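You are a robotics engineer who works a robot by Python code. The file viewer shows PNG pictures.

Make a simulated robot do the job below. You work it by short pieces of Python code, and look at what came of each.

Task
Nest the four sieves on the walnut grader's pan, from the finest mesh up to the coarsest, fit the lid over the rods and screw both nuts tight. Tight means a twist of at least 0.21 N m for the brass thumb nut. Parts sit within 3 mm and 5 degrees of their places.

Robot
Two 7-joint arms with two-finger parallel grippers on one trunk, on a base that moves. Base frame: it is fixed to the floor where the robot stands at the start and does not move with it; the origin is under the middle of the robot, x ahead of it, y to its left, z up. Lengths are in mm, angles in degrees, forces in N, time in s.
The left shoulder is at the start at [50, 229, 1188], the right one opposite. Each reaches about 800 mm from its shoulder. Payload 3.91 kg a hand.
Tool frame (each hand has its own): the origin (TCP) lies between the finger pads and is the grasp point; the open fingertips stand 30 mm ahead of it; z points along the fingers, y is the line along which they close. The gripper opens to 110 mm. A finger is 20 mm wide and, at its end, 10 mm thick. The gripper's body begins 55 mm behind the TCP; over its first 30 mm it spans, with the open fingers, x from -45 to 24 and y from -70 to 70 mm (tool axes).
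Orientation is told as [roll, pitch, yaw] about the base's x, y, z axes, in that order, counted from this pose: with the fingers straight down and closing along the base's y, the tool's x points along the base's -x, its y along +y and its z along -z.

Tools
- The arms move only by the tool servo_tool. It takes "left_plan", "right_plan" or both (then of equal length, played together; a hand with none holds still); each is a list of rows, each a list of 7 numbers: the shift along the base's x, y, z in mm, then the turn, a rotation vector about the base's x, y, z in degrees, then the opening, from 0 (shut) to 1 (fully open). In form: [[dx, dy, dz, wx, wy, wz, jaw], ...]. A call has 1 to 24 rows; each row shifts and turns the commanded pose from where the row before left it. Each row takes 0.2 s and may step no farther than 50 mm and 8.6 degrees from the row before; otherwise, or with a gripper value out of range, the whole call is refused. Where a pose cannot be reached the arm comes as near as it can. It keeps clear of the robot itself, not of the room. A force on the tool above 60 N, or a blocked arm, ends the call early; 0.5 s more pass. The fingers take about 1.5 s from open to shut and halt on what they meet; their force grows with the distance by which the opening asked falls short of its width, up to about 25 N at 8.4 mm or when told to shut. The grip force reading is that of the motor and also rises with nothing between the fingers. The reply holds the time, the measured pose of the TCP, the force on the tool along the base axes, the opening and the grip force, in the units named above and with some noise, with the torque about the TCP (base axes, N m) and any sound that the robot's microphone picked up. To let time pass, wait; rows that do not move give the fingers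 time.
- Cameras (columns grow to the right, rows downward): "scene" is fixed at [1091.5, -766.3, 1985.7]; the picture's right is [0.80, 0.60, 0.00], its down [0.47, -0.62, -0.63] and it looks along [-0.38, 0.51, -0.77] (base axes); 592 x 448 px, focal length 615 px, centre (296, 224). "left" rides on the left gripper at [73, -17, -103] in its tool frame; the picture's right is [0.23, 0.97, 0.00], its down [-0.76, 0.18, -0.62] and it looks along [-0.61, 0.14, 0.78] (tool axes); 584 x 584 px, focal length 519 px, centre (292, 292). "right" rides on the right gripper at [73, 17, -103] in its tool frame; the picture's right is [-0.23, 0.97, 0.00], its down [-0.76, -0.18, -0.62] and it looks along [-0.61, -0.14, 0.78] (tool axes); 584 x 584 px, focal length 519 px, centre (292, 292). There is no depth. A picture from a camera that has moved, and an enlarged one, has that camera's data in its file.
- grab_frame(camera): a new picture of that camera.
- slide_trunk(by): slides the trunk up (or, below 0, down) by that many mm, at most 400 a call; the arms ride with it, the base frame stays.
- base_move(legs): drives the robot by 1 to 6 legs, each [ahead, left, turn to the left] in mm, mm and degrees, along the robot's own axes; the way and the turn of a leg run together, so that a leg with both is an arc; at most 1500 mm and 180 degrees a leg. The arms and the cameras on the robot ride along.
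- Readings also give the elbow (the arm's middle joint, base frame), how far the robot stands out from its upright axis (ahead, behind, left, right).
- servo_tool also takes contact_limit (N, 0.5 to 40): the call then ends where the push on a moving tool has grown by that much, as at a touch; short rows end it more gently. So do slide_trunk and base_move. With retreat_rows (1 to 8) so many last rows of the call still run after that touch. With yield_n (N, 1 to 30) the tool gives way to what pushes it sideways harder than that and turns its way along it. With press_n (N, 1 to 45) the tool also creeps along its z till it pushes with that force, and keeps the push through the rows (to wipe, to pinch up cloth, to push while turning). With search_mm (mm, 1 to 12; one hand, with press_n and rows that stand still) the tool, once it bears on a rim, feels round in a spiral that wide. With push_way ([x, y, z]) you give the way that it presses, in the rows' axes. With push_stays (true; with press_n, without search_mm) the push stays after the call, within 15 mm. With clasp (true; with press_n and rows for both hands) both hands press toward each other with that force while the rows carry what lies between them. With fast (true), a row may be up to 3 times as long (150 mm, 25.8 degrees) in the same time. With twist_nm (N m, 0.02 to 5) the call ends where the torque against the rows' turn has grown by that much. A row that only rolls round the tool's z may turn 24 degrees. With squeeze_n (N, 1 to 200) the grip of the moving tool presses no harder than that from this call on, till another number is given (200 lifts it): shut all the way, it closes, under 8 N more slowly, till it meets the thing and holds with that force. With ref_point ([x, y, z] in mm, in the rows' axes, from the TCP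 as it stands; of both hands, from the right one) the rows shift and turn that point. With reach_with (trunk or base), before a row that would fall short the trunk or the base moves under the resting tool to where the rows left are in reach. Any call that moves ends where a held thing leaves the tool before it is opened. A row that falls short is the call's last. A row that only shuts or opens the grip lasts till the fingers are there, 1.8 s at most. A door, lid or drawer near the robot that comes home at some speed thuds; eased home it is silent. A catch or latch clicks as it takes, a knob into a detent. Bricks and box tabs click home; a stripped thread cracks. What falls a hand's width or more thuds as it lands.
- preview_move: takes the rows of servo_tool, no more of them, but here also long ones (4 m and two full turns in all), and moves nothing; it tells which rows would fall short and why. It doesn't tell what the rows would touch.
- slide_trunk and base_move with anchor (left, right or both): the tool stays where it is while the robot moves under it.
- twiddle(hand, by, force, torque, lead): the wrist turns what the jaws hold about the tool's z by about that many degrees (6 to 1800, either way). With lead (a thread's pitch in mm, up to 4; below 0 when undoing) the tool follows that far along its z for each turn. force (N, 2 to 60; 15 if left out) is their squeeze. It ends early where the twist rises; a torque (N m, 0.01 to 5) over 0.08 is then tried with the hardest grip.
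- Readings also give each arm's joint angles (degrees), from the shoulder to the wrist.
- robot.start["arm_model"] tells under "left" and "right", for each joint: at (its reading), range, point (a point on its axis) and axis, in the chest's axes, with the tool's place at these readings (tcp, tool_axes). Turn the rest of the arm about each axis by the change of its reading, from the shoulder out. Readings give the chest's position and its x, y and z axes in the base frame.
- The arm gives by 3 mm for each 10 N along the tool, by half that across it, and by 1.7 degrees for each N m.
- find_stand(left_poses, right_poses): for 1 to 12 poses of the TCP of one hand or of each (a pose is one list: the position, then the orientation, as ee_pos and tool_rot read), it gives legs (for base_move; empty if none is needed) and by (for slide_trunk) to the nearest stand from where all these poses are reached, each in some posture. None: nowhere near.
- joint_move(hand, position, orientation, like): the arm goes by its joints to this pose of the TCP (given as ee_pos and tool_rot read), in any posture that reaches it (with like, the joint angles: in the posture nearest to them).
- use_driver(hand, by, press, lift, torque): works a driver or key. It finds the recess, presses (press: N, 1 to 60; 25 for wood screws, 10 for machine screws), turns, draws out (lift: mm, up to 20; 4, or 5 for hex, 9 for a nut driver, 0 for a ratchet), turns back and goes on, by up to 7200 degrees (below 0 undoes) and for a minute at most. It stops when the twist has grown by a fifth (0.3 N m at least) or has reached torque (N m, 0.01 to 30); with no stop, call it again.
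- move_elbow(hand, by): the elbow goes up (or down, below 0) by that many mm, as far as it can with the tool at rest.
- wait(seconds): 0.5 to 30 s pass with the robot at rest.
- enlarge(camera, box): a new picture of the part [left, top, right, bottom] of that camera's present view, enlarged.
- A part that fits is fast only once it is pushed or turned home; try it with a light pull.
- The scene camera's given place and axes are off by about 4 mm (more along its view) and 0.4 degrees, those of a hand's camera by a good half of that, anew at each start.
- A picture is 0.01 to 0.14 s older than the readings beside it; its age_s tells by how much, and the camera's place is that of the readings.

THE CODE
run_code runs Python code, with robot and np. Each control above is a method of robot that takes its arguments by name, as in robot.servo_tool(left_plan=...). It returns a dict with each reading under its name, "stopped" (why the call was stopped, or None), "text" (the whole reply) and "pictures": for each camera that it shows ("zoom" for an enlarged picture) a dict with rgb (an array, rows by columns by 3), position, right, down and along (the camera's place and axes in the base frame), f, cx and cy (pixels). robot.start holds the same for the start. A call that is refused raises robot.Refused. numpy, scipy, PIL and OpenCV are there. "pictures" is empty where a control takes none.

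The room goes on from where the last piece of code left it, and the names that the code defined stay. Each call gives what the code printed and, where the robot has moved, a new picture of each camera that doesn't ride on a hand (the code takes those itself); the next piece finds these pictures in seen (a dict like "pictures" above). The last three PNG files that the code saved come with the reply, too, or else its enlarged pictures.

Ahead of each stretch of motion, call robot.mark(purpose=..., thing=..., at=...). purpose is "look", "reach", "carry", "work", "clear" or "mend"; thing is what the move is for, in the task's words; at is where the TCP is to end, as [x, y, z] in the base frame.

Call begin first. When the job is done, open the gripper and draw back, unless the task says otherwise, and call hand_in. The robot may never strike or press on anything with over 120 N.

Request:
begin()

```text
The code runs in /workdir/runs/start0.
clock: 0.0
left_ee_pos: [456.7, 53.2, 1218.3]
left_tool_rot: [0.0, 0.0, 0.0]
left_ft_force: [-0.7, -0.1, 0.2]
left_ft_torque: [0.02, -0.01, 0.02]
left_grip_width: 110.1
left_gripper_force: 0.2
left_joint angles: [115.2, 18.1, -85.2, 79.1, -68.1, 106.2, -114.7]
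left_elbow: [322.4, 304.2, 1318.0]
right_ee_pos: [289.2, -199.6, 1156.3]
right_tool_rot: [0.1, -0.1, -0.1]
right_ft_force: [0.3, 0.9, -1.4]
right_ft_torque: [0.0, 0.0, -0.01]
right_grip_width: 109.9
right_gripper_force: 0.0
right_joint angles: [-17.5, 131.8, 45.7, 131.1, -46.4, 78.7, -119.9]
right_elbow: [128.3, -452.8, 1393.1]
trunk travel left (down, up): [-408.0, 95.0]
robot x, y, heading: [3.6, 2.3, -0.0]
stands out: [503.0, 295.0, 369.0, 521.0]
chest position: [0.2, 0.2, 1188.2]
chest axes: [[1.0, 0.0, 0.0], [0.0, 1.0, 0.0], [0.0, 0.0, 1.0]]
at 0 s; pictures: scene
```

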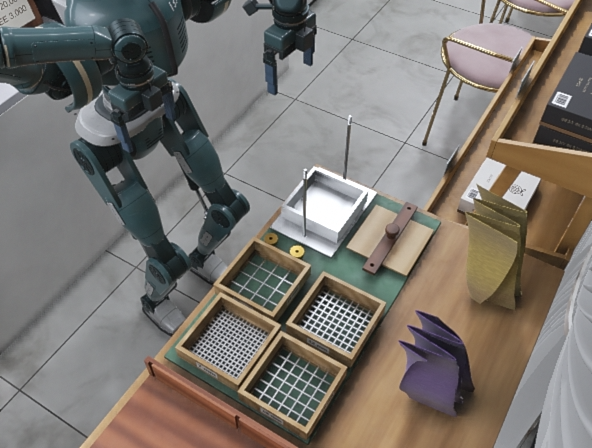

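```python
print(robot.start.keys())
print(robot.start['text'])
print(robot.start['arm_model'])
from PIL import Image
def save(p,name): Image.fromarray(np.asarray(p['rgb']).astype('uint8')).save(name)
S=robot.start['pictures']['scene']
print({k:v for k,v in S.items() if k!='rgb'})
z1=robot.enlarge(camera='scene',box=[250,100,450,290]); print(z1['text'])
z2=robot.enlarge(camera='scene',box=[160,220,400,448])
for z in (z1,z2): print({k:(v if k!='rgb' else np.shape(v)) for k,v in z['pictures']['zoom'].items()})
```

```text
dict_keys(['stopped', 'text', 'clock', 'left_ee_pos', 'left_tool_rot', 'left_ft_force', 'left_ft_torque', 'left_grip_width', 'left_gripper_force', 'left_joint angles', 'left_elbow', 'right_ee_pos', 'right_tool_rot', 'right_ft_force', 'right_ft_torque', 'right_grip_width', 'right_gripper_force', 'right_joint angles', 'right_elbow', 'trunk travel left (down, up)', 'robot x, y, heading', 'stands out', 'chest position', 'chest axes', 'pictures', 'arm_model'])
clock: 0.0
left_ee_pos: [456.7, 53.2, 1218.3]
left_tool_rot: [0.0, 0.0, 0.0]
left_ft_force: [-0.7, -0.1, 0.2]
left_ft_torque: [0.02, -0.01, 0.02]
left_grip_width: 110.1
left_gripper_force: 0.2
left_joint angles: [115.2, 18.1, -85.2, 79.1, -68.1, 106.2, -114.7]
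left_elbow: [322.4, 304.2, 1318.0]
right_ee_pos: [289.2, -199.6, 1156.3]
right_tool_rot: [0.1, -0.1, -0.1]
right_ft_force: [0.3, 0.9, -1.4]
right_ft_torque: [0.0, 0.0, -0.01]
right_grip_width: 109.9
right_gripper_force: 0.0
right_joint angles: [-17.5, 131.8, 45.7, 131.1, -46.4, 78.7, -119.9]
right_elbow: [128.3, -452.8, 1393.1]
trunk travel left (down, up): [-408.0, 95.0]
robot x, y, heading: [3.6, 2.3, -0.0]
stands out: [503.0, 295.0, 369.0, 521.0]
chest position: [0.2, 0.2, 1188.2]
chest axes: [[1.0, 0.0, 0.0], [0.0, 1.0, 0.0], [0.0, 0.0, 1.0]]
{'left': {'at': [115.2, 18.06, -85.21, 79.13, -68.07, 106.24, -114.73], 'range': [[-66.0, 170.0], [-23.0, 147.0], [-147.0, 147.0], [2.0, 144.0], [-164.0, 164.0], [-115.0, 115.0], [-172.0, 172.0]], 'point': [[50.0, 164.6, 0.0], [50.0, 229.0, 0.0], [130.0, 257.8, 37.7], [321.5, 306.2, 129.6], [376.1, 232.1, 163.7], [458.1, 54.3, 220.7], [458.1, 54.2, 165.7]], 'axis': [[0.0, -1.0, 0.0], [-0.4259, 0.0, 0.9048], [-0.8602, -0.3101, -0.4049], [0.4478, -0.0793, -0.8906], [-0.4018, 0.872, -0.2797], [0.9082, 0.4185, 0.0], [0.0, 0.0001, 1.0]], 'slides': [False, False, False, False, False, False, False], 'tcp': [458.1, 54.2, 30.7], 'tool_axes': [[-1.0, -0.0002, 0.0], [-0.0002, 1.0, -0.0001], [0.0, -0.0001, -1.0]]}, 'right': {'at': [-17.46, 131.83, 45.72, 131.14, -46.44, 78.74, -119.92], 'range': [[-66.0, 170.0], [-23.0, 147.0], [-147.0, 147.0], [2.0, 144.0], [-164.0, 164.0], [-115.0, 115.0], [-172.0, 172.0]], 'point': [[50.0, -164.6, 0.0], [50.0, -229.0, 0.0], [68.6, -298.3, 59.2], [128.6, -450.4, 203.2], [189.5, -373.8, 198.2], [289.6, -200.4, 158.8], [289.6, -200.3, 103.8]], 'axis': [[0.0, -1.0, 0.0], [-0.9539, 0.0, 0.3], [0.2001, -0.7451, 0.6363], [-0.5269, 0.4657, 0.711], [0.4905, 0.8498, -0.1931], [-0.8661, 0.4999, -0.0001], [0.0012, 0.0019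, -1.0]], 'slides': [False, False, False, False, False, False, False], 'tcp': [289.8, -200.1, -31.2], 'tool_axes': [[-1.0, 0.0012, -0.0012], [0.0012, 1.0, 0.0019], [0.0012, 0.0019, -1.0]]}}
{'position': array([1091.5, -766.3, 1985.7]), 'right': array([0.7966, 0.6045, 0.    ]), 'down': array([ 0.4673, -0.6158, -0.6343]), 'along': array([-0.3834,  0.5053, -0.7731]), 'f': 615.4, 'cx': 296.0, 'cy': 224.0, 'age_s': 0.053}
2.36 times; it has an f, cx and cy of its own
{'position': array([1091.5, -766.3, 1985.7]), 'right': array([0.7966, 0.6045, 0.    ]), 'down': array([ 0.4673, -0.6158, -0.6343]), 'along': array([-0.3834,  0.5053, -0.7731]), 'f': 1451.1, 'cx': 168.7, 'cy': 292.4, 'age_s': 0.053, 'rgb': (448, 592, 3)}
{'position': array([1091.5, -766.3, 1985.7]), 'right': array([0.7966, 0.6045, 0.    ]), 'down': array([ 0.4673, -0.6158, -0.6343]), 'along': array([-0.3834,  0.5053, -0.7731]), 'f': 1209.3, 'cx': 327.4, 'cy': 7.9, 'age_s': 0.053, 'rgb': (448, 592, 3)}
at 0 s; pictures: 002_zoom.png, 003_zoom.png
```

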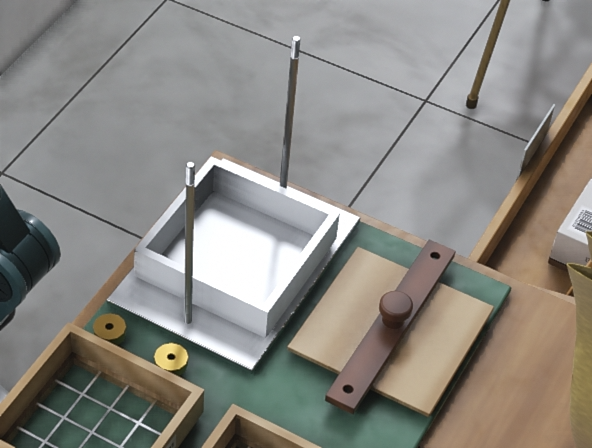

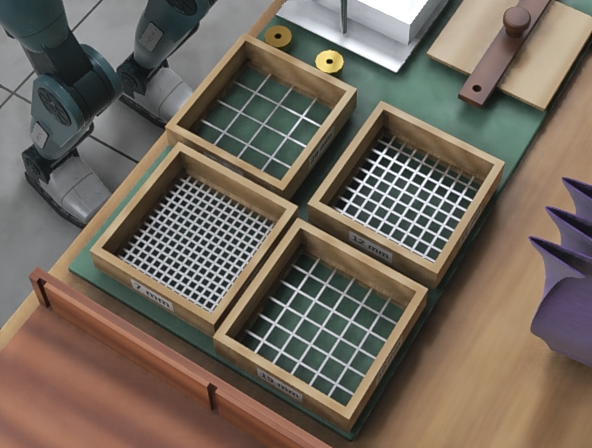

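```python
L0=robot.grab_frame(camera='left')['pictures']['left']; R0=robot.grab_frame(camera='right')['pictures']['right']
save(L0,'L0.png'); save(R0,'R0.png')
for p in (L0,R0): print({k:v for k,v in p.items() if k!='rgb'})
```

```text
{'position': array([ 384.6,   37.1, 1321.8]), 'right': array([-0.2267,  0.974 , -0.0012]), 'down': array([0.7617, 0.178 , 0.623 ]), 'along': array([ 0.607 ,  0.1402, -0.7823]), 'f': 518.8, 'cx': 292.0, 'cy': 292.0, 'age_s': 0.017}
{'position': array([ 217.2, -183.4, 1259.4]), 'right': array([0.2294, 0.9734, 0.0012]), 'down': array([ 0.7604, -0.18  ,  0.624 ]), 'along': array([ 0.6076, -0.1422, -0.7814]), 'f': 518.8, 'cx': 292.0, 'cy': 292.0, 'age_s': 0.048}
at 0 s; pictures: L0.png, R0.png
```

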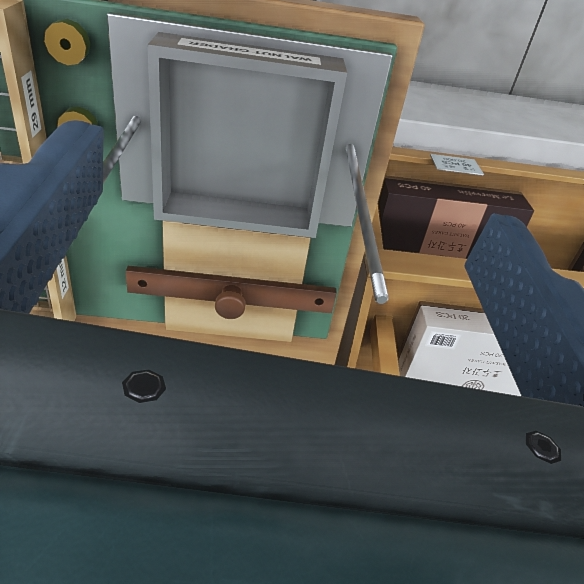

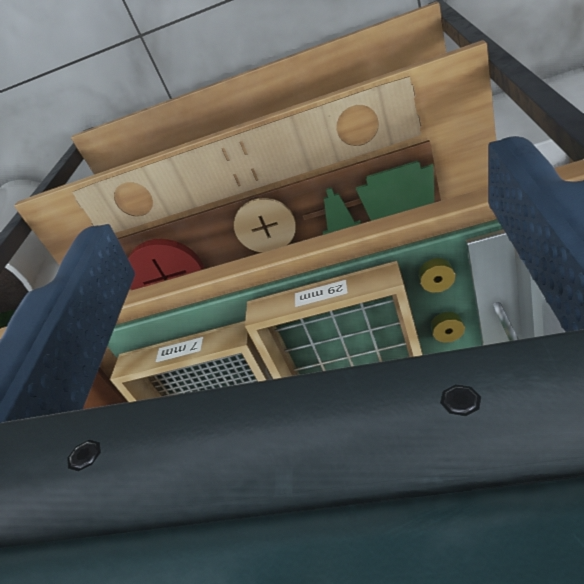

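```python
import cv2
def ray(p,u,v):
    d=np.array(p['along'])+np.array(p['right'])*(u-p['cx'])/p['f']+np.array(p['down'])*(v-p['cy'])/p['f']
    return np.array(p['position'],float), d/np.linalg.norm(d)
def onz(p,u,v,z):
    o,d=ray(p,u,v); return o+d*(z-o[2])/d[2]
def proj(p,X):
    r=np.array(X,float)-np.array(p['position']); z=r@np.array(p['along'])
    return np.stack([p['cx']+p['f']*(r@np.array(p['right']))/z, p['cy']+p['f']*(r@np.array(p['down']))/z],-1)
def tri(*obs):
    A=np.zeros((3,3));b=np.zeros(3)
    for p,u,v in obs:
        o,d=ray(p,u,v); M=np.eye(3)-np.outer(d,d); A+=M;b+=M@o
    X=np.linalg.solve(A,b)
    res=[np.linalg.norm(np.cross(X-ray(p,u,v)[0],ray(p,u,v)[1])) for p,u,v in obs]
    return X.round(1),np.round(res,1)
def zoom(cam,box,name=None):
    p=robot.enlarge(camera=cam,box=box)['pictures']['zoom']
    if name: save(p,name)
    return p
np.set_printoptions(suppress=True,precision=2)
Sa=zoom('scene',[260,160,392,260],'Sa.png')
La=zoom('left',[90,0,410,320],'La.png')
Ra=zoom('right',[380,200,560,380],'Ra.png')
```

```text
at 0 s; pictures: Sa.png, La.png, Ra.png
```

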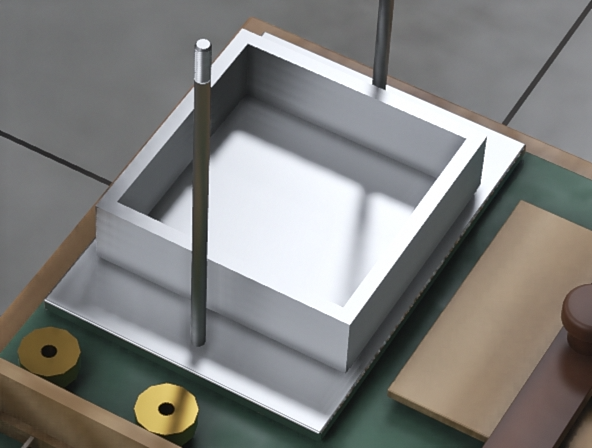

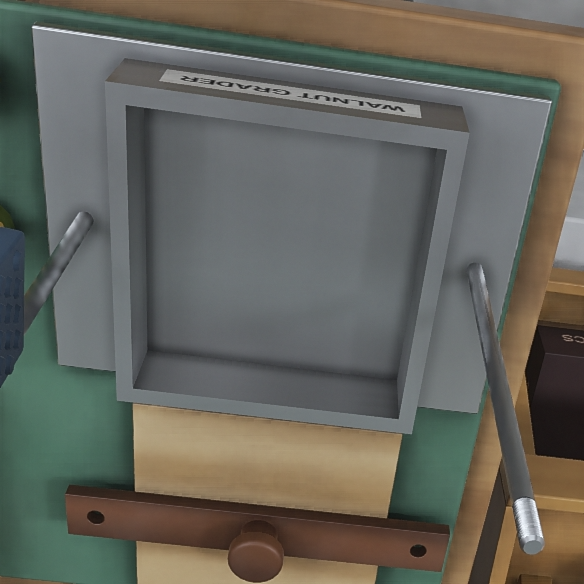

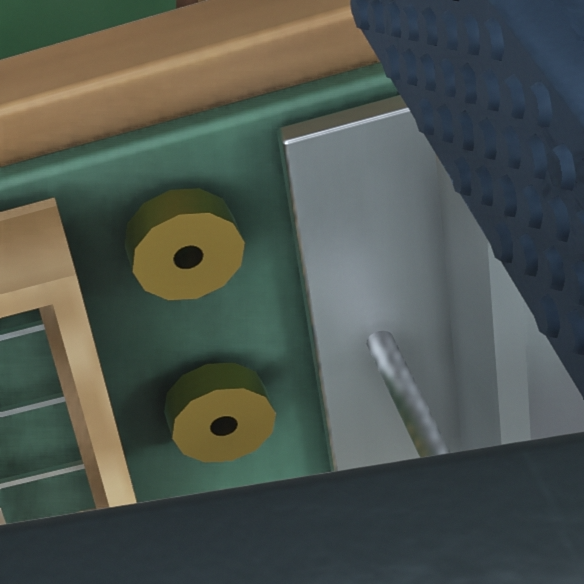

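```python
for n,a,b in [('--',(97,207),(105,81)),('-+',(244,29),(469,132)),('++',(487,137),(413,433)),('+-',(350,323),(117,400)),
 ('base--',(45,301),(33,26)),('base+-',(320,433),(58,365)),('base++',(524,144),(477,412)),
 ('rodR base',(198,343),(85,218)),('in--',(117,202),(126,105)),('in++',(468,139),(398,418))]:
    print(n,*tri((Sa,*a),(La,*b)))
z1p=z1['pictures']['zoom']; z2p=z2['pictures']['zoom']
print('rodL top',*tri((z1p,296.5,39),(La,532,546)))
print('base--',*tri((Sa,45,301),(La,33,26),(Ra,285,143)))
print('nut1',*tri((Sa,49,351),(L0,65.5,44),(Ra,188,257)))
print('nut2',*tri((Sa,166,408),(Ra,224,426)))
print('rodRbase',*tri((Sa,198,343),(La,85,218),(Ra,379,340)))
print('lid holeR',*tri((z1p,348,389),(La,96,517)))
print('lid holeL',*tri((z1p,435,255.5),(La,418,550.5)))
print('lid knob',*tri((z1p,396,302),(La,256,560)))
Sb=zoom('scene',[330,190,450,290],'Sb.png')
Lb=zoom('left',[115,170,345,400],'Lb.png')
Sc=zoom('scene',[285,105,385,185],'Sc.png')
```

```text
-- [500.9 -44.1 913.9] [0.6 0.6]
-+ [486.5 103.3 915.7] [1.2 1.2]
++ [634.1 118.5 913. ] [1. 1.]
+- [648.3 -29.3 914.3] [1.3 1.3]
base-- [497.2 -83.6 873.2] [0.2 0.2]
base+- [659.7 -68.  873.8] [1.1 1.1]
base++ [636.6 157.2 874.8] [1.6 1.6]
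rodR base [576.6 -58.  872.8] [0.8 0.8]
in-- [507.7 -35.4 914.6] [0.3 0.3]
in++ [627.1 109.4 914.1] [1.9 1.9]
rodL top [ 558.2  131.3 1091.1] [1.6 1.6]
base-- [498.3 -85.9 874.2] [1.6 2.8 3.9]
nut1 [ 524.9 -115.7  882.9] [1.7 2.5 3.6]
nut2 [ 594.2 -110.2  884.4] [2.4 2.4]
rodRbase [577.5 -60.2 873.5] [2.  2.4 3.5]
lid holeR [748.5 -40.7 886. ] [1.4 1.4]
lid holeL [729.6 148.3 887.3] [1.9 1.9]
lid knob [737.9  54.5 912.1] [2.1 2.1]
at 0 s; pictures: Sb.png, Lb.png, Sc.png
```

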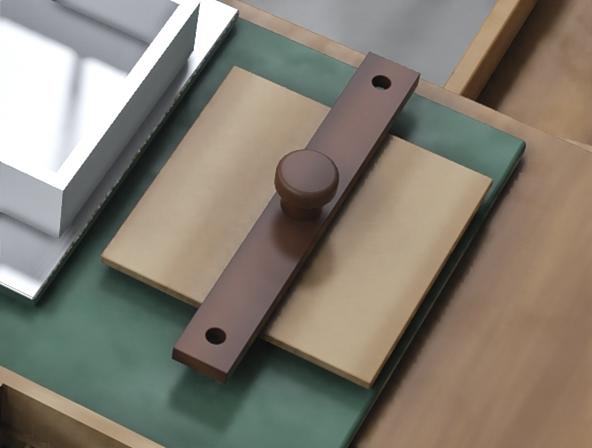

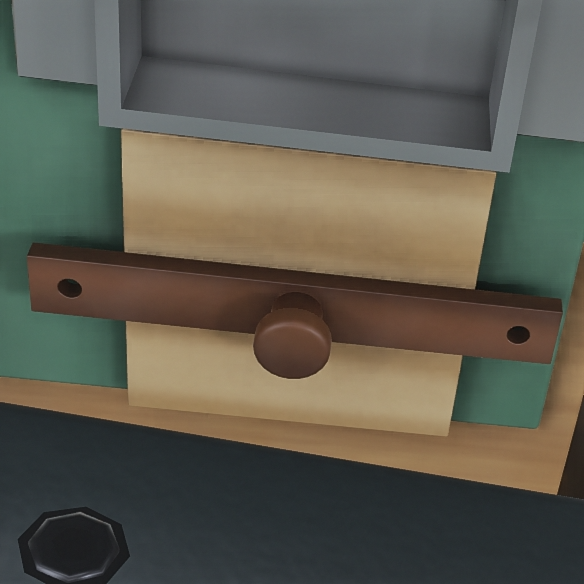

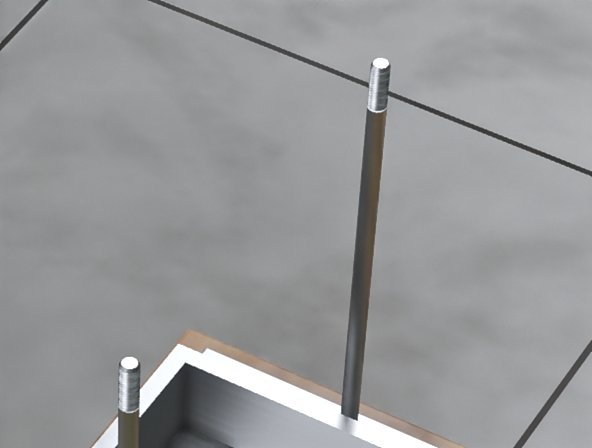

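```python
S7=zoom('scene',[165,285,295,395],'S7.png')
S29=zoom('scene',[205,230,325,325],'S29.png')
Rb=zoom('right',[95,190,435,450],'Rb.png')
```

```text
at 0 s; pictures: S7.png, S29.png, Rb.png
```

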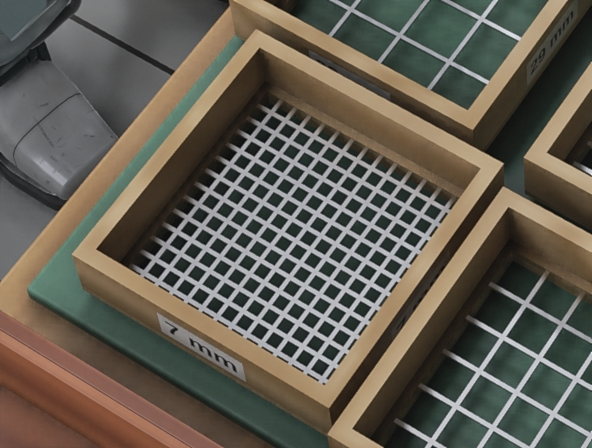

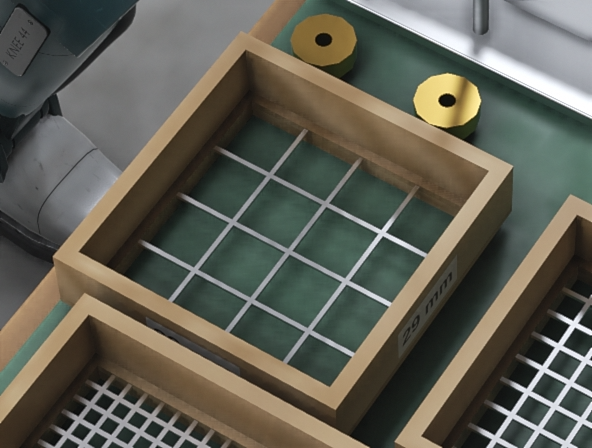

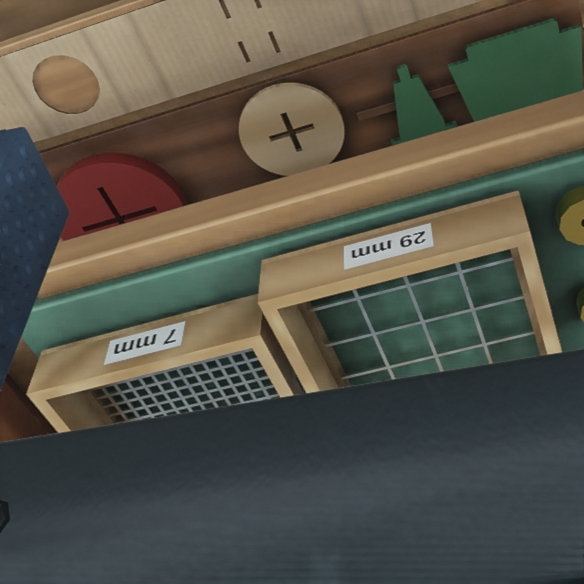

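```python
S12=zoom('scene',[275,265,400,370],'S12.png')
S19=zoom('scene',[230,325,360,445],'S19.png')
Lc=zoom('left',[0,0,180,180],'Lc.png')
```

```text
at 0 s; pictures: S12.png, S19.png, Lc.png
```

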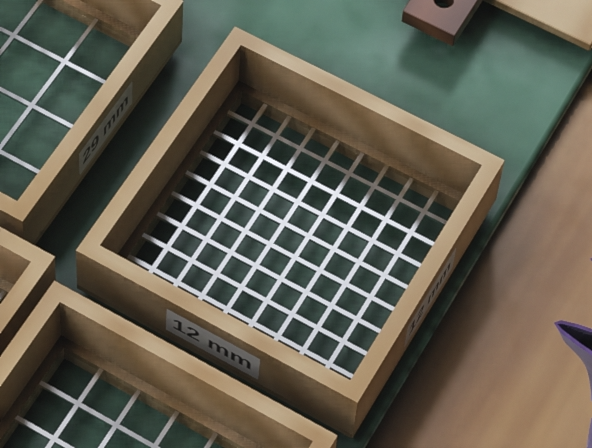

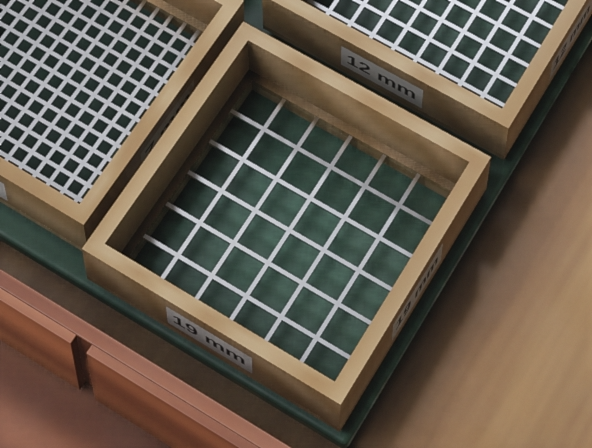

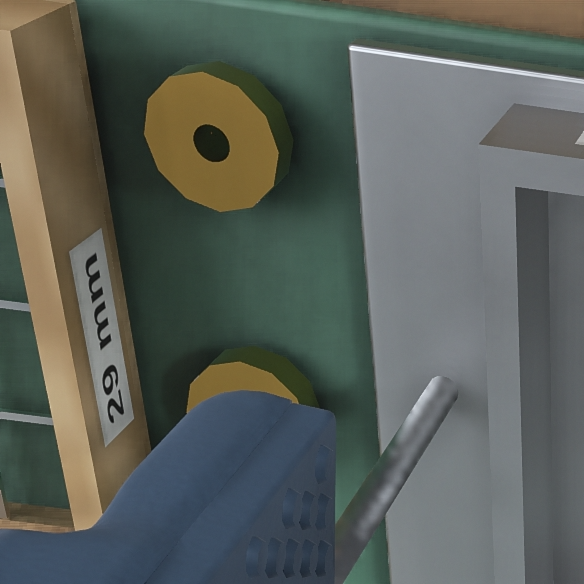

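```python
print('29 --',*tri((S29,54,259),(Rb,258,303)))
print('29 -+',*tri((S29,242,31),(Rb,529,232)))
print('29 -+',*tri((S29,242,31),(Lc,12,31)))
print('29 -+',*tri((S29,242,31),(Rb,529,232),(Lc,12,31)))
print('7 --',*tri((S7,72,254),(Rb,27,394)))
print('29 -+ bottom',*tri((Rb,518,192),(Lc,76,1)))
cs={'7':(S7,[(72,254),(256,30),(504,164),(329,408)],[(97,249),(260,48),(479,170),(322,385)]),
'29':(S29,[(54,259),(242,31),(513,167),(335,409)],[(80,253),(246,50),(487,172),(329,387)]),
'12':(S12,[(76,250),(236,26),(504,161),(358,403)],[(103,245),(241,45),(478,165),(351,380)]),
'19':(S19,[(83,248),(244,22),(490,157),(343,403)],[(106,244),(248,41),(468,161),(336,380)])}
def sq(P):
    P=np.array(P); c=P.mean(0); ex=(P[2]+P[3]-P[0]-P[1])/2; ey=(P[1]+P[2]-P[0]-P[3])/2
    return c.round(1), round(np.linalg.norm(ex),1), round(np.linalg.norm(ey),1), round(np.degrees(np.arctan2(ex[1],ex[0])),1), round(np.degrees(np.arctan2(-ey[0],ey[1])),1)
for k,(p,o,i) in cs.items():
    for z in (910,914):
        print(k,z,sq([onz(p,*u,z) for u in o]),sq([onz(p,*u,z) for u in i]))
print('pan',sq([onz(Sa,*u,914) for u in [(97,207),(244,29),(487,137),(350,323)]]), sq([onz(La,*u,914) for u in [(105,81),(469,132),(413,433),(117,400)]]),sq([onz(La,*u,914) for u in [(126,105),(446,149),(398,418),(133,388)]]))
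print('lid',sq([onz(Sb,*u,878) for u in [(101,256),(236,66),(492,179),(370,384)]]))
print('lid corner',*tri((Sb,492,179),(Lb,449,435)),*tri((Sb,370,384),(Lb,128,406)))
print('mat corner',*tri((Sb,524,143),(Lb,539,426)))
```

```text
29 -- [ 519.6 -298.   908.4] [0.2 0.2]
29 -+ [ 504.5 -151.3  910.1] [2. 2.]
29 -+ [ 502.7 -147.3  906.6] [0.2 0.2]
29 -+ [ 503.7 -149.5  907.7] [1.5 3.6 2.7]
7 -- [ 557.5 -450.6  907.6] [0.9 0.9]
29 -+ bottom [ 505.2 -150.8  869.3] [3. 3.]
7 910 (array([ 625.1, -370.6,  910. ]), np.float64(149.2), np.float64(148.8), np.float64(5.7), np.float64(5.6)) (array([ 624.9, -370.9,  910. ]), np.float64(132.0), np.float64(132.4), np.float64(5.2), np.float64(5.6))
7 914 (array([ 626.9, -372.1,  914. ]), np.float64(148.7), np.float64(148.3), np.float64(5.7), np.float64(5.6)) (array([ 626.6, -372.4,  914. ]), np.float64(131.5), np.float64(132.0), np.float64(5.2), np.float64(5.6))
29 910 (array([ 586.4, -216.5,  910. ]), np.float64(148.4), np.float64(149.4), np.float64(5.7), np.float64(5.8)) (array([ 586.2, -216.7,  910. ]), np.float64(132.1), np.float64(132.8), np.float64(5.5), np.float64(5.9))
29 914 (array([ 588.3, -218.5,  914. ]), np.float64(147.8), np.float64(148.9), np.float64(5.7), np.float64(5.8)) (array([ 588.1, -218.7,  914. ]), np.float64(131.6), np.float64(132.3), np.float64(5.5), np.float64(5.9))
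12 910 (array([ 764.4, -198.6,  910. ]), np.float64(149.2), np.float64(149.3), np.float64(5.4), np.float64(5.7)) (array([ 764.3, -198.6,  910. ]), np.float64(131.8), np.float64(132.1), np.float64(5.3), np.float64(6.4))
12 914 (array([ 765.6, -200.7,  914. ]), np.float64(148.7), np.float64(148.7), np.float64(5.4), np.float64(5.7)) (array([ 765.5, -200.7,  914. ]), np.float64(131.3), np.float64(131.6), np.float64(5.3), np.float64(6.4))
19 910 (array([ 781.3, -365.5,  910. ]), np.float64(148.9), np.float64(148.2), np.float64(5.8), np.float64(5.9)) (array([ 781.2, -365.7,  910. ]), np.float64(132.2), np.float64(132.3), np.float64(5.9), np.float64(6.0))
19 914 (array([ 782.5, -367. ,  914. ]), np.float64(148.4), np.float64(147.7), np.float64(5.8), np.float64(5.9)) (array([ 782.3, -367.2,  914. ]), np.float64(131.7), np.float64(131.9), np.float64(5.9), np.float64(6.0))
pan (array([567.8,  38.3, 914. ]), np.float64(148.8), np.float64(148.8), np.float64(5.6), np.float64(5.7)) (array([566.7,  36.3, 914. ]), np.float64(147.5), np.float64(148.1), np.float64(5.6), np.float64(5.6)) (array([566.8,  36.1, 914. ]), np.float64(131.7), np.float64(131.6), np.float64(5.5), np.float64(5.6))
lid (array([740.4,  54.3, 878. ]), np.float64(148.2), np.float64(149.5), np.float64(5.6), np.float64(5.7))
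lid corner [805.3 135.5 875.8] [1.9 1.9] [820.8 -12.9 875.7] [1.5 1.5]
mat corner [803.2 179.3 861.2] [1.7 1.7]
at 0 s; pictures: none, as the robot has not moved
```

```python
print('mesh',*tri((S29,195,270),(Rb,373,334)),*tri((S29,274,175),(Rb,474,307)),*tri((S29,235,221),(Rb,424,321)))
print('feet',onz(S,232,275,20),onz(S,178,333,20),'knees',onz(S,240,205,450),onz(S,185,265,450))
print('table edge',onz(S,85,443,860),onz(S,200,305,860),onz(S,316,166,860))
print('shelves',onz(R0,17,203,450),onz(R0,486,42,450),onz(R0,75,137,150),onz(R0,440,3,150))
G1=zoom('scene',[230,0,350,100],'G1.png')
G2=zoom('scene',[70,10,230,170],'G2.png')
G3=zoom('scene',[60,130,300,350],'G3.png')
th=np.radians(5.65); U=np.array([np.cos(th),np.sin(th),0]); V=np.array([-np.sin(th),np.cos(th),0])
C={'7':np.array([624,-370,908.]),'29':np.array([585.5,-215.8,908.]),'12':np.array([763.6,-198,908.]),'19':np.array([780.5,-365,908.]),'pan':np.array([567.3,37.2,914.])}
for yaw in (95.65,-84.35):
    poses=[list(C[k]-70*U+[0,0,5])+[0,0,yaw] for k in ('7','12','19','29')]+[list(C['pan']-70*U+[0,0,z])+[0,0,yaw] for z in (40,240)]
    r=robot.find_stand(right_poses=poses,left_poses=[[738,54,915,0,0,5.65],[567,37,1140,0,0,5.65]])
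    print(r['text'])
```

```text
mesh [ 567.5 -251.1  892.7] [6. 6.] [ 561.5 -190.6  892.2] [4.2 4.2] [ 564.4 -220.4  892.9] [5.3 5.3]
feet [ 73.69 165.52  20.  ] [  85.   -143.99   20.  ] knees [132.97 190.16 450.  ] [157.4  -97.22 450.  ]
table edge [ 539.   -677.38  860.  ] [ 505.17 -332.69  860.  ] [457.8  153.72 860.  ]
shelves [ 540.89 -754.47  450.  ] [461.87  47.48 450.  ] [ 543.11 -751.16  150.  ] [462.4   48.33 150.  ]
legs: [[150.0, 0.0, 0.0]]
by: -100.0
legs: [[150.0, -75.0, 0.0]]
by: 0.0
at 0 s; pictures: scene, G1.png, G2.png, G3.png
```

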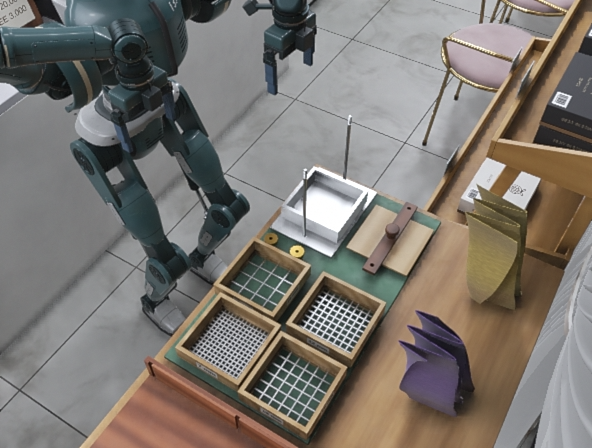

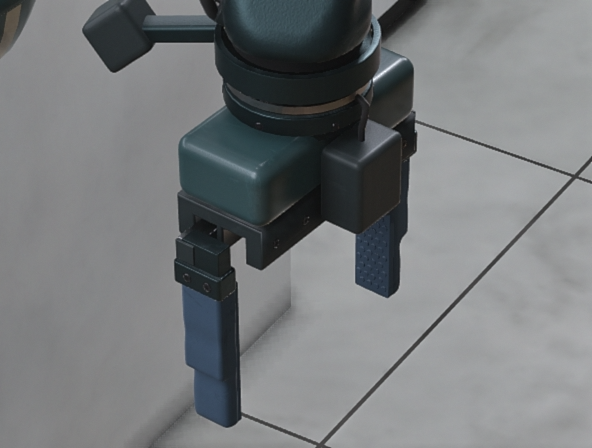

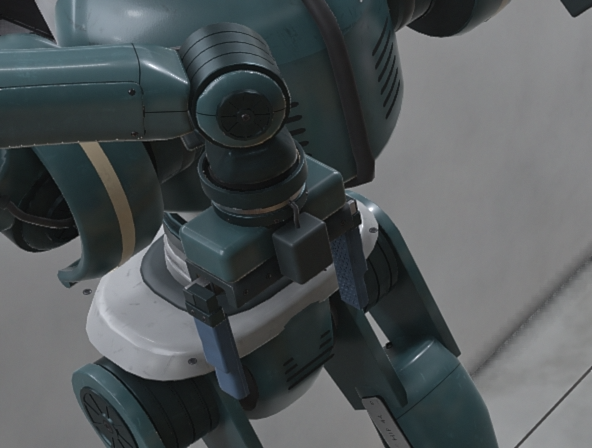

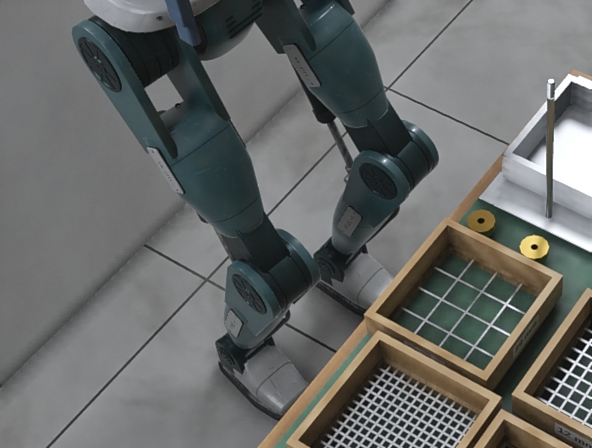

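```python
print('mesh',*tri((S29,195,270),(Rb,355,296)),*tri((S29,252,299),(Rb,373,334)),*tri((S29,291,250),(Rb,424,321)),*tri((S29,329,204),(Rb,474,307)))
from scipy.spatial.transform import Rotation as Rot
from scipy.optimize import least_squares
AM=robot.start['arm_model']
R0t=np.diag([-1.,1,-1])
def Rtool(rpy): return Rot.from_euler('xyz',rpy,degrees=True).as_matrix()@R0t
def fk(h,q):
    m=AM[h]; R=np.eye(3); t=np.zeros(3); pts=[]; axs=[]
    for i in range(7):
        p=np.array(m['point'][i]); a=np.array(m['axis'][i]); a=a/np.linalg.norm(a)
        pts.append(R@p+t); axs.append(R@a)
        Ri=Rot.from_rotvec(a*np.radians(q[i]-m['at'][i])).as_matrix()
        t=R@(p-Ri@p)+t; R=R@Ri
    return R@np.array(m['tcp'])+t, R@np.array(m['tool_axes']).T, np.array(pts), np.array(axs)
def ik(h,pos,rpy,chest,q0,ez=None,head=0):
    Rc=Rot.from_euler('z',head,degrees=True).as_matrix()
    P=Rc.T@(np.array(pos)-chest); Rt=Rc.T@Rtool(rpy); q0=np.array(q0,float)
    def f(q):
        p,R,pts,_=fk(h,q)
        r=list(p-P)+list(Rot.from_matrix(R@Rt.T).as_rotvec()*300)
        if ez is None: r+=list((q-q0)*0.01)
        else: r+=[(pts[3][2]+chest[2]-ez)*0.02]
        return r
    s=least_squares(f,q0); p,R,pts,_=fk(h,s.x)
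    return s.x.round(0),(Rc@pts[3]+chest).round(0),round(np.linalg.norm(p-P),1)
r=robot.preview_move(right_plan=[[65,-177,-100,0,0,-84,0.3],[0,0,-140,0,0,0,0.3]]); print(r)
chest=np.array([190,-30,1188.])
for n,pos,yaw in [('7',C['7']-70*U,-84),('12',C['12']-70*U,-84),('19',C['19']-70*U,-84),('29',C['29']-70*U,-84),('29up',C['29']-70*U+[0,0,240],-84),('pan',C['pan']-70*U+[0,0,40],-84),('panup',C['pan']-70*U+[0,0,240],-84),('lid',[738,54,925],-84),('nut2',[594,-110,897],0),('nut1',[525,-116,897],0),('rodR',[577,-58,1115],-84),('rodL',[558,131,1115],-84)]:
    print(n,*ik('right',pos,[0,0,yaw],chest,AM['right']['at']),'|',*ik('right',pos,[0,0,yaw],chest,[30,90,60,110,-70,80,-60],ez=1250))
```

```text
mesh [ 556.8 -251.1  875.4] [2. 2.] [ 588.1 -247.4  876.3] [1.6 1.6] [ 585.2 -215.9  875.7] [1.6 1.6] [ 582.4 -185.1  874.3] [2.1 2.1]
{'stopped': None, 'text': 'every row is in reach', 'every row is in reach': '', 'pictures': {}}
7 [-47. 120.  17. 118. -86.  52. -53.] [ 369. -525. 1283.] 0.0 | [-54. 113.  28. 118. -91.  60. -52.] [ 354. -541. 1250.] 0.0
12 [-62. 167.  25.  88. -44.  42. -59.] [ 518. -320. 1313.] 0.0 | [-75. 152.  49.  88. -73.  58. -46.] [ 514. -392. 1250.] 0.0
19 [-64. 145.  24.  80. -52.  50. -78.] [ 481. -430. 1283.] 0.0 | [-71. 137.  40.  80. -67.  58. -72.] [ 467. -461. 1250.] 0.0
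29 [-63. 139.  38. 130. -95.  52. -14.] [ 463. -452. 1286.] 0.0 | [103.  41.  52. 245.  86.  59. -24.] [ 455. -475. 1250.] 0.0
29up [ -8. 154.  25. 125. -31.  62. -56.] [ 299. -389. 1464.] 0.0 | [107.  54. -77. 125. -66. 105. -20.] [ 430. -497. 1250.] 0.0
pan [-34. 210.  40. 108.  -4.  28. -44.] [ 398.  -94. 1399.] 0.0 | [-77. 179.  71. 108. -83.  69.   8.] [ 544. -247. 1250.] 0.0
panup [-16. 190.  50. 101.  -7.  61. -42.] [ 338. -188. 1474.] 0.0 | [100.   2. -70. 101. -75. 107.   7.] [ 544. -251. 1250.] 0.0
lid [-82. 201.  40.  36. -40.  69. -52.] [ 523. -134. 1210.] 0.0 | [-78. 212.   6.  36.   0.  65. -64.] [ 501.  -95. 1225.] 0.0
nut2 [ -66.  168.   41.  106.  -73.   44. -104.] [ 525. -310. 1300.] 0.0 | [ 109.  -59.  319.  269. -100.   58. -205.] [ 374.   14. 1250.] 0.0
nut1 [-66. 165.  43. 121. -87.  45. -86.] [ 521. -329. 1300.] 0.0 | [ 118.  -69.  328.  254.  -91.   57. -212.] [ 322.   34. 1250.] 0.0
rodR [-27. 180.  39. 103. -20.  56. -49.] [ 396. -244. 1456.] 0.0 | [-79. 159.  99. 103. -76. 100. -11.] [ 531. -350. 1250.] 0.0
rodL [-35. 206.  50.  72. -13.  67. -37.] [ 408. -110. 1403.] 0.0 | [101. -14. -80.  72. -81. 100.  -8.] [ 529. -163. 1250.] 0.0
at 0 s; pictures: scene
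```

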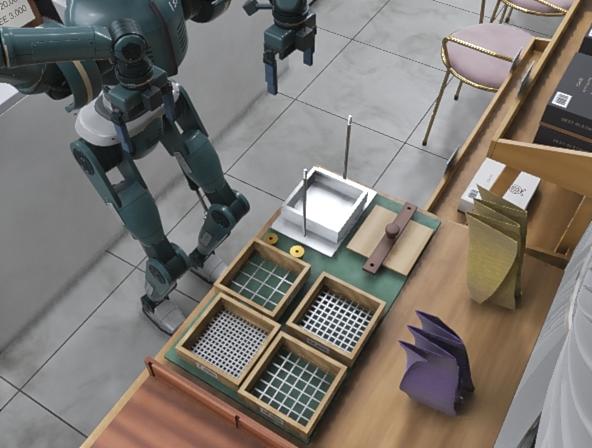

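```python
def ikb(h,pos,rpy,chest,q0,ez=None,head=0,w=0.02):
    Rc=Rot.from_euler('z',head,degrees=True).as_matrix()
    P=Rc.T@(np.array(pos)-chest); Rt=Rc.T@Rtool(rpy); rg=np.array(AM[h]['range']); q0=np.clip(np.array(q0,float),rg[:,0]+1,rg[:,1]-1)
    def f(q):
        p,R,pts,_=fk(h,q)
        r=list(p-P)+list(Rot.from_matrix(R@Rt.T).as_rotvec()*300)
        if ez is None: r+=list((q-q0)*0.01)
        else: r+=[(pts[3][2]+chest[2]-ez)*w]
        return r
    s=least_squares(f,q0,bounds=(rg[:,0],rg[:,1]),max_nfev=60); p,R,pts,_=fk(h,s.x)
    return s.x.round(0),(Rc@pts[3]+chest).round(0),round(np.linalg.norm(p-P),1)
import time
t=time.time()
for chest in (np.array([190,-30,1188.]),np.array([190,-70,1240.])):
  print(chest)
  for n,pos,yaw in [('7',C['7']-70*U,-84),('7up',C['7']-70*U+[0,0,200],-84),('12',C['12']-70*U,-84),('19',C['19']-70*U,-84),('29',C['29']-70*U,-84),('29up',C['29']-70*U+[0,0,240],-84),('pan',C['pan']-70*U+[0,0,40],-84),('panup',C['pan']-70*U+[0,0,240],-84),('lid',[738,54,925],-84),('nut2',[594,-110,897],0),('nut1',[525,-116,897],0),('rodR',[577,-58,1115],-84),('rodL',[558,131,1115],-84)]:
    print(n,*ikb('right',pos,[0,0,yaw],chest,[100,30,-80,100,-70,80,-60],ez=1300),'|',*ikb('right',pos,[0,0,yaw],chest,[100,30,-80,100,-70,80,-60],ez=1600))
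  print('left lid',*ikb('left',[738,54,925],[0,0,5],chest,AM['left']['at'],ez=1600))
print(time.time()-t)
```

```text
[ 190.  -30. 1188.]
7 [ 123.   69. -147.  118.  -92.   62.  -52.] [ 349. -545. 1238.] 0.0 | [ 123.   69. -147.  118.  -92.   62.  -52.] [ 349. -545. 1239.] 0.1
7up [ 158.   68. -147.  117.  -68.   89.  -59.] [ 304. -543. 1298.] 0.0 | [ 158.   68. -147.  117.  -68.   89.  -59.] [ 304. -542. 1298.] 0.1
12 [ 114.   19. -147.   88.  -56.   47.  -52.] [ 518. -349. 1294.] 0.0 | [ 114.   19. -147.   88.  -56.   47.  -52.] [ 518. -349. 1294.] 0.1
19 [ 112.   40. -147.   80.  -61.   54.  -74.] [ 473. -449. 1265.] 0.0 | [ 112.   40. -147.   80.  -61.   54.  -74.] [ 473. -449. 1265.] 0.1
29 [ 120.   38. -146.  130.  -94.   48.  -14.] [ 466. -440. 1300.] 0.0 | [ 121.   37. -147.  130.  -93.   47.  -14.] [ 468. -435. 1305.] 0.1
29up [125.  54. -98. 125. -61.  95. -25.] [ 403. -499. 1300.] 0.0 | [ 166.   35. -147.  125.  -40.   68.  -47.] [ 319. -427. 1437.] 0.1
pan [ 113.   -3. -117.  108.  -74.   58.    5.] [ 528. -225. 1300.] 0.0 | [ 140.  -23. -136.  108.  -26.   31.  -26.] [ 432. -125. 1393.] 0.1
panup [111.   5. -80. 101. -67.  97.   4.] [ 530. -265. 1300.] 0.0 | [ 164.  -11. -130.  101.   -6.   60.  -42.] [ 335. -186. 1475.] 0.0
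lid [  99.  -23. -146.   36.  -33.   67.  -54.] [ 520. -128. 1215.] 0.1 | [  99.  -23. -146.   36.  -33.   67.  -54.] [ 520. -128. 1216.] 0.4
nut2 [ 114.   12. -139.  106.  -73.   44. -104.] [ 525. -311. 1300.] 0.0 | [ 120.    5. -147.  106.  -62.   35. -109.] [ 518. -275. 1327.] 0.1
nut1 [ 114.   15. -137.  121.  -87.   45.  -86.] [ 521. -328. 1300.] 0.0 | [ 123.    4. -147.  121.  -77.   30.  -89.] [ 508. -271. 1344.] 0.1
rodR [112.  21. -94. 103. -69.  90. -14.] [ 514. -352. 1300.] 0.0 | [ 156.   -5. -146.  103.  -11.   55.  -56.] [ 379. -220. 1463.] 0.0
rodL [112. -14. -92.  72. -67.  89. -11.] [ 515. -166. 1300.] 0.0 | [ 141.  -23. -125.   72.  -22.   69.  -32.] [ 425. -123. 1397.] 0.1
left lid [ 111.    2. -147.   70.  -41.   53. -136.] [ 535.  199. 1284.] 0.1
[ 190.  -70. 1240.]
7 [ 112.   58. -147.  117.  -97.   51.  -41.] [ 407. -556. 1289.] 0.0 | [ 112.   58. -147.  117.  -97.   51.  -41.] [ 407. -556. 1289.] 0.1
7up [ 126.   71. -119.  122.  -78.   89.  -48.] [ 340. -587. 1300.] 0.0 | [ 149.   63. -147.  122.  -71.   77.  -51.] [ 333. -570. 1360.] 0.1
12 [ 104.   15. -141.   83.  -64.   47.  -45.] [ 538. -368. 1296.] 0.0 | [ 106.   12. -147.   83.  -57.   43.  -48.] [ 538. -350. 1310.] 0.1
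19 [ 105.   33. -147.   79.  -61.   48.  -69.] [ 500. -461. 1293.] 0.0 | [ 105.   33. -147.   79.  -61.   48.  -69.] [ 500. -461. 1293.] 0.1
29 [ 106.   30. -140.  124. -103.   49.   -3.] [ 507. -445. 1300.] 0.0 | [ 112.   24. -147.  124. -101.   40.   -1.] [ 514. -413. 1331.] 0.1
29up [105.  48. -85. 128. -72.  96. -14.] [ 455. -515. 1300.] 0.0 | [ 160.   24. -147.  128.  -39.   54.  -43.] [ 355. -415. 1504.] 0.0
pan [ 103.  -11. -119.   98.  -80.   58.    7.] [ 535. -224. 1300.] 0.0 | [ 121.  -23. -132.   98.  -54.   38.   -5.] [ 486. -164. 1373.] 0.1
panup [101.  -3. -80.  98. -78.  98.   6.] [ 543. -264. 1300.] 0.0 | [ 162.  -22. -132.   98.    0.   54.  -44.] [ 341. -170. 1504.] 0.0
lid [  76.  -23.  -91.   23. -100.   79.  -49.] [ 509. -159. 1172.] 12.7 | [ 76. -23. -92.  23. -98.  78. -49.] [ 509. -159. 1173.] 12.7
nut2 [ 104.    6. -137.   98.  -79.   44.  -98.] [ 544. -316. 1300.] 0.0 | [ 111.   -3. -147.   98.  -65.   33. -104.] [ 535. -272. 1334.] 0.1
nut1 [ 104.    8. -135.  113.  -93.   45.  -80.] [ 543. -327. 1300.] 0.0 | [ 114.   -5. -147.  113.  -81.   28.  -81.] [ 528. -262. 1350.] 0.1
rodR [101.  14. -90. 101. -79.  90.  -9.] [ 539. -356. 1300.] 0.0 | [ 149.  -12. -144.  101.  -12.   48.  -51.] [ 407. -223. 1490.] 0.2
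rodL [102. -22. -91.  64. -77.  90. -11.] [ 514. -166. 1300.] 0.0 | [ 114.  -23. -105.   64.  -59.   79.  -15.] [ 495. -160. 1350.] 0.4
left lid [ 105.    7. -147.   70.  -47.   49. -137.] [ 543.  187. 1302.] 0.1
2.9567649364471436
at 0 s; pictures: none, as the robot has not moved
```

```python
r=robot.preview_move(right_plan=[[76,-157,-50,0,0,-84,0.3],[0,0,-190,0,0,0,0.3],[0,0,230,0,0,0,0.3],[-57,407,0,0,0,0,.3],[0,0,-195,0,0,0,.3]]); print(r['text'])
print('price tag',*tri((S,450,160),(L0,457,163)))
print('box corner',*tri((S,462,197),(L0,425,322)))
def ony(p,u,v,y):
    o,d=ray(p,u,v); return o+d*(y-o[1])/d[1]
print('side board',ony(S,490,143,200),ony(S,590,160,215), 'upper rail', ony(S,490,143,250))
for i in range(4):
    p=robot.grab_frame(camera='left')['pictures']['left']; print(p['position'],p['along']*100)
LA1=zoom('left',[100,0,260,160]);LA2=zoom('left',[250,20,410,180]);LA3=zoom('left',[110,180,270,340]);LA4=zoom('left',[250,190,410,350])
Lfull=zoom('left',[0,0,584,584])
Sd=zoom('scene',[400,0,592,280],'Sd.png'); save(LA3,'LA3.png'); save(LA4,'LA4.png')
```

```text
right hand would fall short: row 4, 5 (row 4: joint 2 at its end (1 is at the shoulder); short by 136.0 mm and 0.0 degrees; another posture of the arm reaches the last pose; with reach_with the robot looks for a place from which the rows are in reach)
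price tag [655.9 356.5 775.6] [94.4 94.4]
box corner [793.5 317.1 814.2] [7.4 7.4]
side board [ 850.48  200.   1127.99] [1032.69  215.   1177.07] upper rail [ 838.01  250.   1083.6 ]
[ 384.6   37.1 1321.8] [ 60.7   14.02 -78.23]
[ 384.6   37.1 1321.8] [ 60.7   14.02 -78.23]
[ 384.6   37.1 1321.8] [ 60.7   14.02 -78.23]
[ 384.6   37.1 1321.8] [ 60.7   14.02 -78.23]
at 0 s; pictures: scene, Sd.png, LA3.png, LA4.png
```

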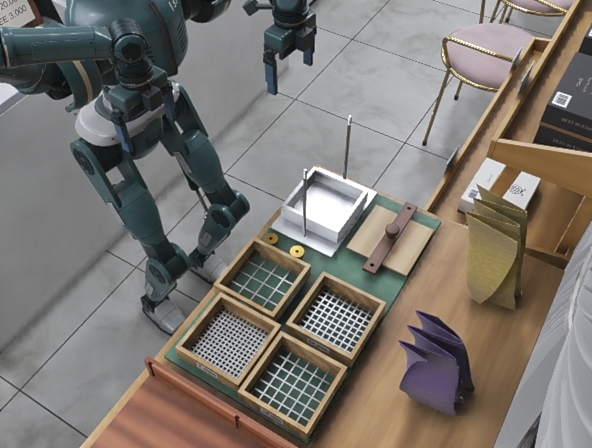

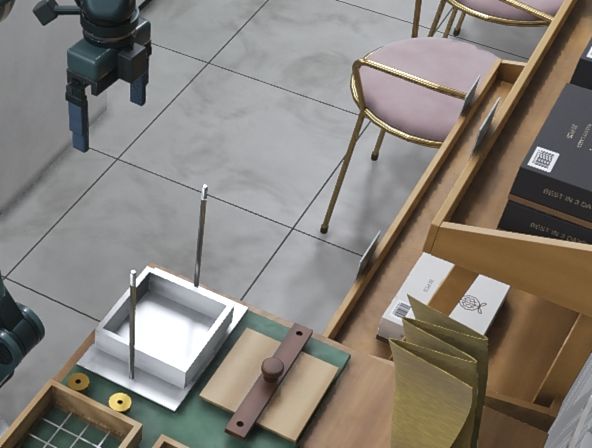

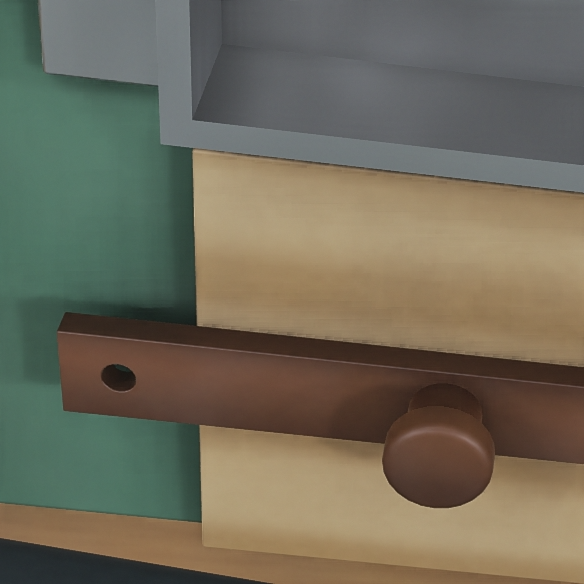

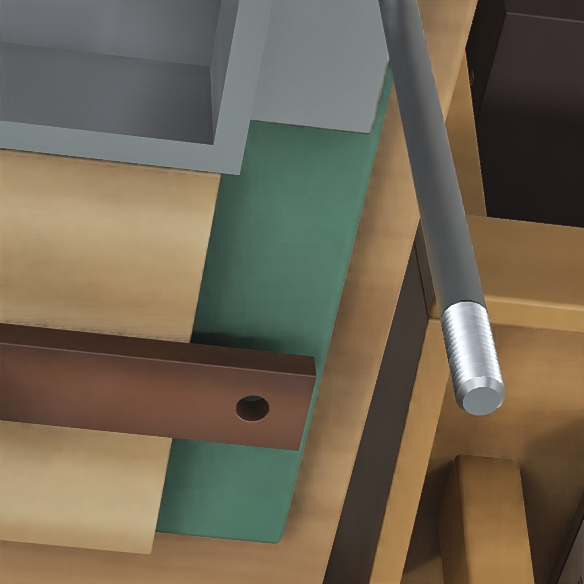

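```python
st={'r':robot.start}
def upd(r):
    if 'right_ee_pos' in r: st['r']=r
    return r
def pose(h): r=st['r']; return np.array(r[h+'_ee_pos'],float), np.array(r[h+'_tool_rot'],float)
def show(r,h='right'):
    print('t',r.get('clock'),'stop',r['stopped'],'| pos',r[h+'_ee_pos'],'rot',r[h+'_tool_rot'],'F',r[h+'_ft_force'],'T',r[h+'_ft_torque'],'w',r[h+'_grip_width'],'gf',r[h+'_gripper_force'],'q',r[h+'_joint angles'],'elb',r[h+'_elbow'],'chest',r['chest position'])
CAMT={}
for h,p in (('left',L0),('right',R0)):
    P,rp=pose(h); R=Rtool(rp)
    CAMT[h]=dict(pos=R.T@(p['position']-P),right=R.T@p['right'],down=R.T@p['down'],along=R.T@p['along'])
print(CAMT)
def fakecam(h,P,rpy):
    R=Rtool(rpy); c=CAMT[h]
    return dict(position=np.array(P)+R@c['pos'],right=R@c['right'],down=R@c['down'],along=R@c['along'],f=518.8,cx=292,cy=292)
pts=np.array([[558,131,1091],[577,-58,1091],[501,-44,914],[486,103,914],[634,118,914],[486,103,1060]])
for P,rpy in [([470,310,1190],[-55,0,0]),([480,310,1170],[-50,0,-10]),([480,300,1150],[-55,0,-15]),([490,300,1150],[-60,0,-10])]:
    print(P,rpy,proj(fakecam('left',P,rpy),pts).round(0).tolist(),*ikb('left',P,rpy,np.array([190,-20,1188.]),AM['left']['at']))
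from scipy.interpolate import CubicSpline
def smooth_path(wps,rad=60):
    # polyline with rounded corners, densely sampled
    W=[np.array(w,float) for w in wps]; out=[W[0]]
    for i in range(1,len(W)-1):
        a,b,c=W[i-1],W[i],W[i+1]; la=np.linalg.norm(b-a); lc=np.linalg.norm(c-b)
        rr=rad[i-1] if hasattr(rad,'__len__') else rad
        ra=min(rr,la*(0.999 if i==1 else 0.5)); rc=min(rr,lc*(0.999 if i==len(W)-2 else 0.5))
        p0=b+(a-b)/la*ra; p2=b+(c-b)/lc*rc
        for t in np.linspace(0,1,15): out.append((1-t)**2*p0+2*t*(1-t)*b+t*t*p2)
    out.append(W[-1]); return np.array(out)
def ease(n,k=3):
    w=np.array([min(1,(i+1)/(k+0.5),(n-i)/(k+0.5)) for i in range(n)]); return np.concatenate([[0],np.cumsum(w)/w.sum()])
def plan(h,wps,rpy=None,jaw=None,step=40,astep=8,rad=60,rot_span=(0,1),jaw0=None,start=None,k=2):
    P,rp=pose(h) if start is None else start
    D=smooth_path([P]+list(wps),rad); s=np.concatenate([[0],np.cumsum(np.linalg.norm(np.diff(D,axis=0),axis=1))]); Ls=max(s[-1],1e-6)
    rv=np.zeros(3) if rpy is None else Rot.from_matrix(Rtool(rpy)@Rtool(rp).T).as_rotvec(degrees=True)
    for n in range(1,100):
        e=ease(n,k); er=np.clip((e-rot_span[0])/(rot_span[1]-rot_span[0]),0,1)
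        if np.diff(e).max()*Ls<=step and np.diff(er).max()*np.linalg.norm(rv)<=astep: break
    X=np.stack([np.interp(e*Ls,s,D[:,j]) for j in range(3)],1)
    rows=[]
    for i in range(n):
        j=jaw if jaw0 is None else (jaw0[0] if e[i+1]<jaw0[1] else jaw)
        rows.append([float(x) for x in list(X[i+1]-X[i])+list(rv*(er[i+1]-er[i]))+[j]])
    return rows
def go(h,rows,**kw):
    for i in range(0,len(rows),24):
        r=upd(robot.servo_tool(**{h+'_plan':rows[i:i+24]},**kw))
        if r['stopped']: break
    show(r,h); return r
def prev(h,rows): print(len(rows),robot.preview_move(**{h+'_plan':rows[:24]})['text'])
```

```text
{'left': {'pos': array([  72.1,  -16.1, -103.5]), 'right': array([0.23, 0.97, 0.  ]), 'down': array([-0.76,  0.18, -0.62]), 'along': array([-0.61,  0.14,  0.78])}, 'right': {'pos': array([  71.85,   16.25, -103.2 ]), 'right': array([-0.23,  0.97,  0.  ]), 'down': array([-0.76, -0.18, -0.62]), 'along': array([-0.61, -0.14,  0.78])}}
[470, 310, 1190] [-55, 0, 0] [[228.0, 184.0], [119.0, 96.0], [308.0, 24.0], [420.0, 64.0], [372.0, 231.0], [267.0, 55.0]] [ 119.  101.  -93.  115.  -32.   93. -151.] [ 205.  517. 1167.] 0.0
[480, 310, 1170] [-50, 0, -10] [[183.0, 225.0], [68.0, 164.0], [248.0, 72.0], [361.0, 87.0], [343.0, 260.0], [204.0, 93.0]] [ 114.   95.  -92.  112.  -34.   98. -159.] [ 233.  519. 1184.] 0.0
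[480, 300, 1150] [-55, 0, -15] [[192.0, 265.0], [92.0, 208.0], [273.0, 115.0], [382.0, 125.0], [369.0, 303.0], [216.0, 132.0]] [ 110.   94.  -96.  111.  -31.   96. -167.] [ 237.  520. 1185.] 0.0
[490, 300, 1150] [-60, 0, -10] [[212.0, 225.0], [122.0, 159.0], [312.0, 81.0], [423.0, 99.0], [390.0, 282.0], [248.0, 91.0]] [ 110.   96.  -98.  110.  -28.   92. -167.] [ 230.  519. 1181.] 0.0
at 0 s; pictures: none, as the robot has not moved
```

```python
rows=plan('left',[[280,330,1180]],rpy=[-53,0,-3],jaw=1.0,step=42)
prev('left',rows)
robot.mark(purpose='clear',thing="walnut grader's pan",at=[280,330,1180])
r=go('left',rows)
q,e,err=ikb('right',[360,-305,1130],[0,0,-84.35],np.array(r['chest position']),[125,60,-110,118,-75,90,-50],ez=1260)
print(q,e,err)
```

```text
10 every row is in reach
t 2.5 stop None | pos [281.3, 331.4, 1181.2] rot [-53.0, 0.0, -2.9] F [0.4, -0.2, 0.2] T [0.02, 0.0, -0.03] w 110.1 gf 0.1 q [97.9, 100.3, -76.0, 114.2, -30.6, 93.0, -156.5] elb [13.1, 538.2, 1185.3] chest [0.2, 0.2, 1188.1]
[ 128.   70. -107.  119.  -70.  100.  -47.] [ 152. -513. 1260.] 0.0
at 2 s; pictures: scene
```

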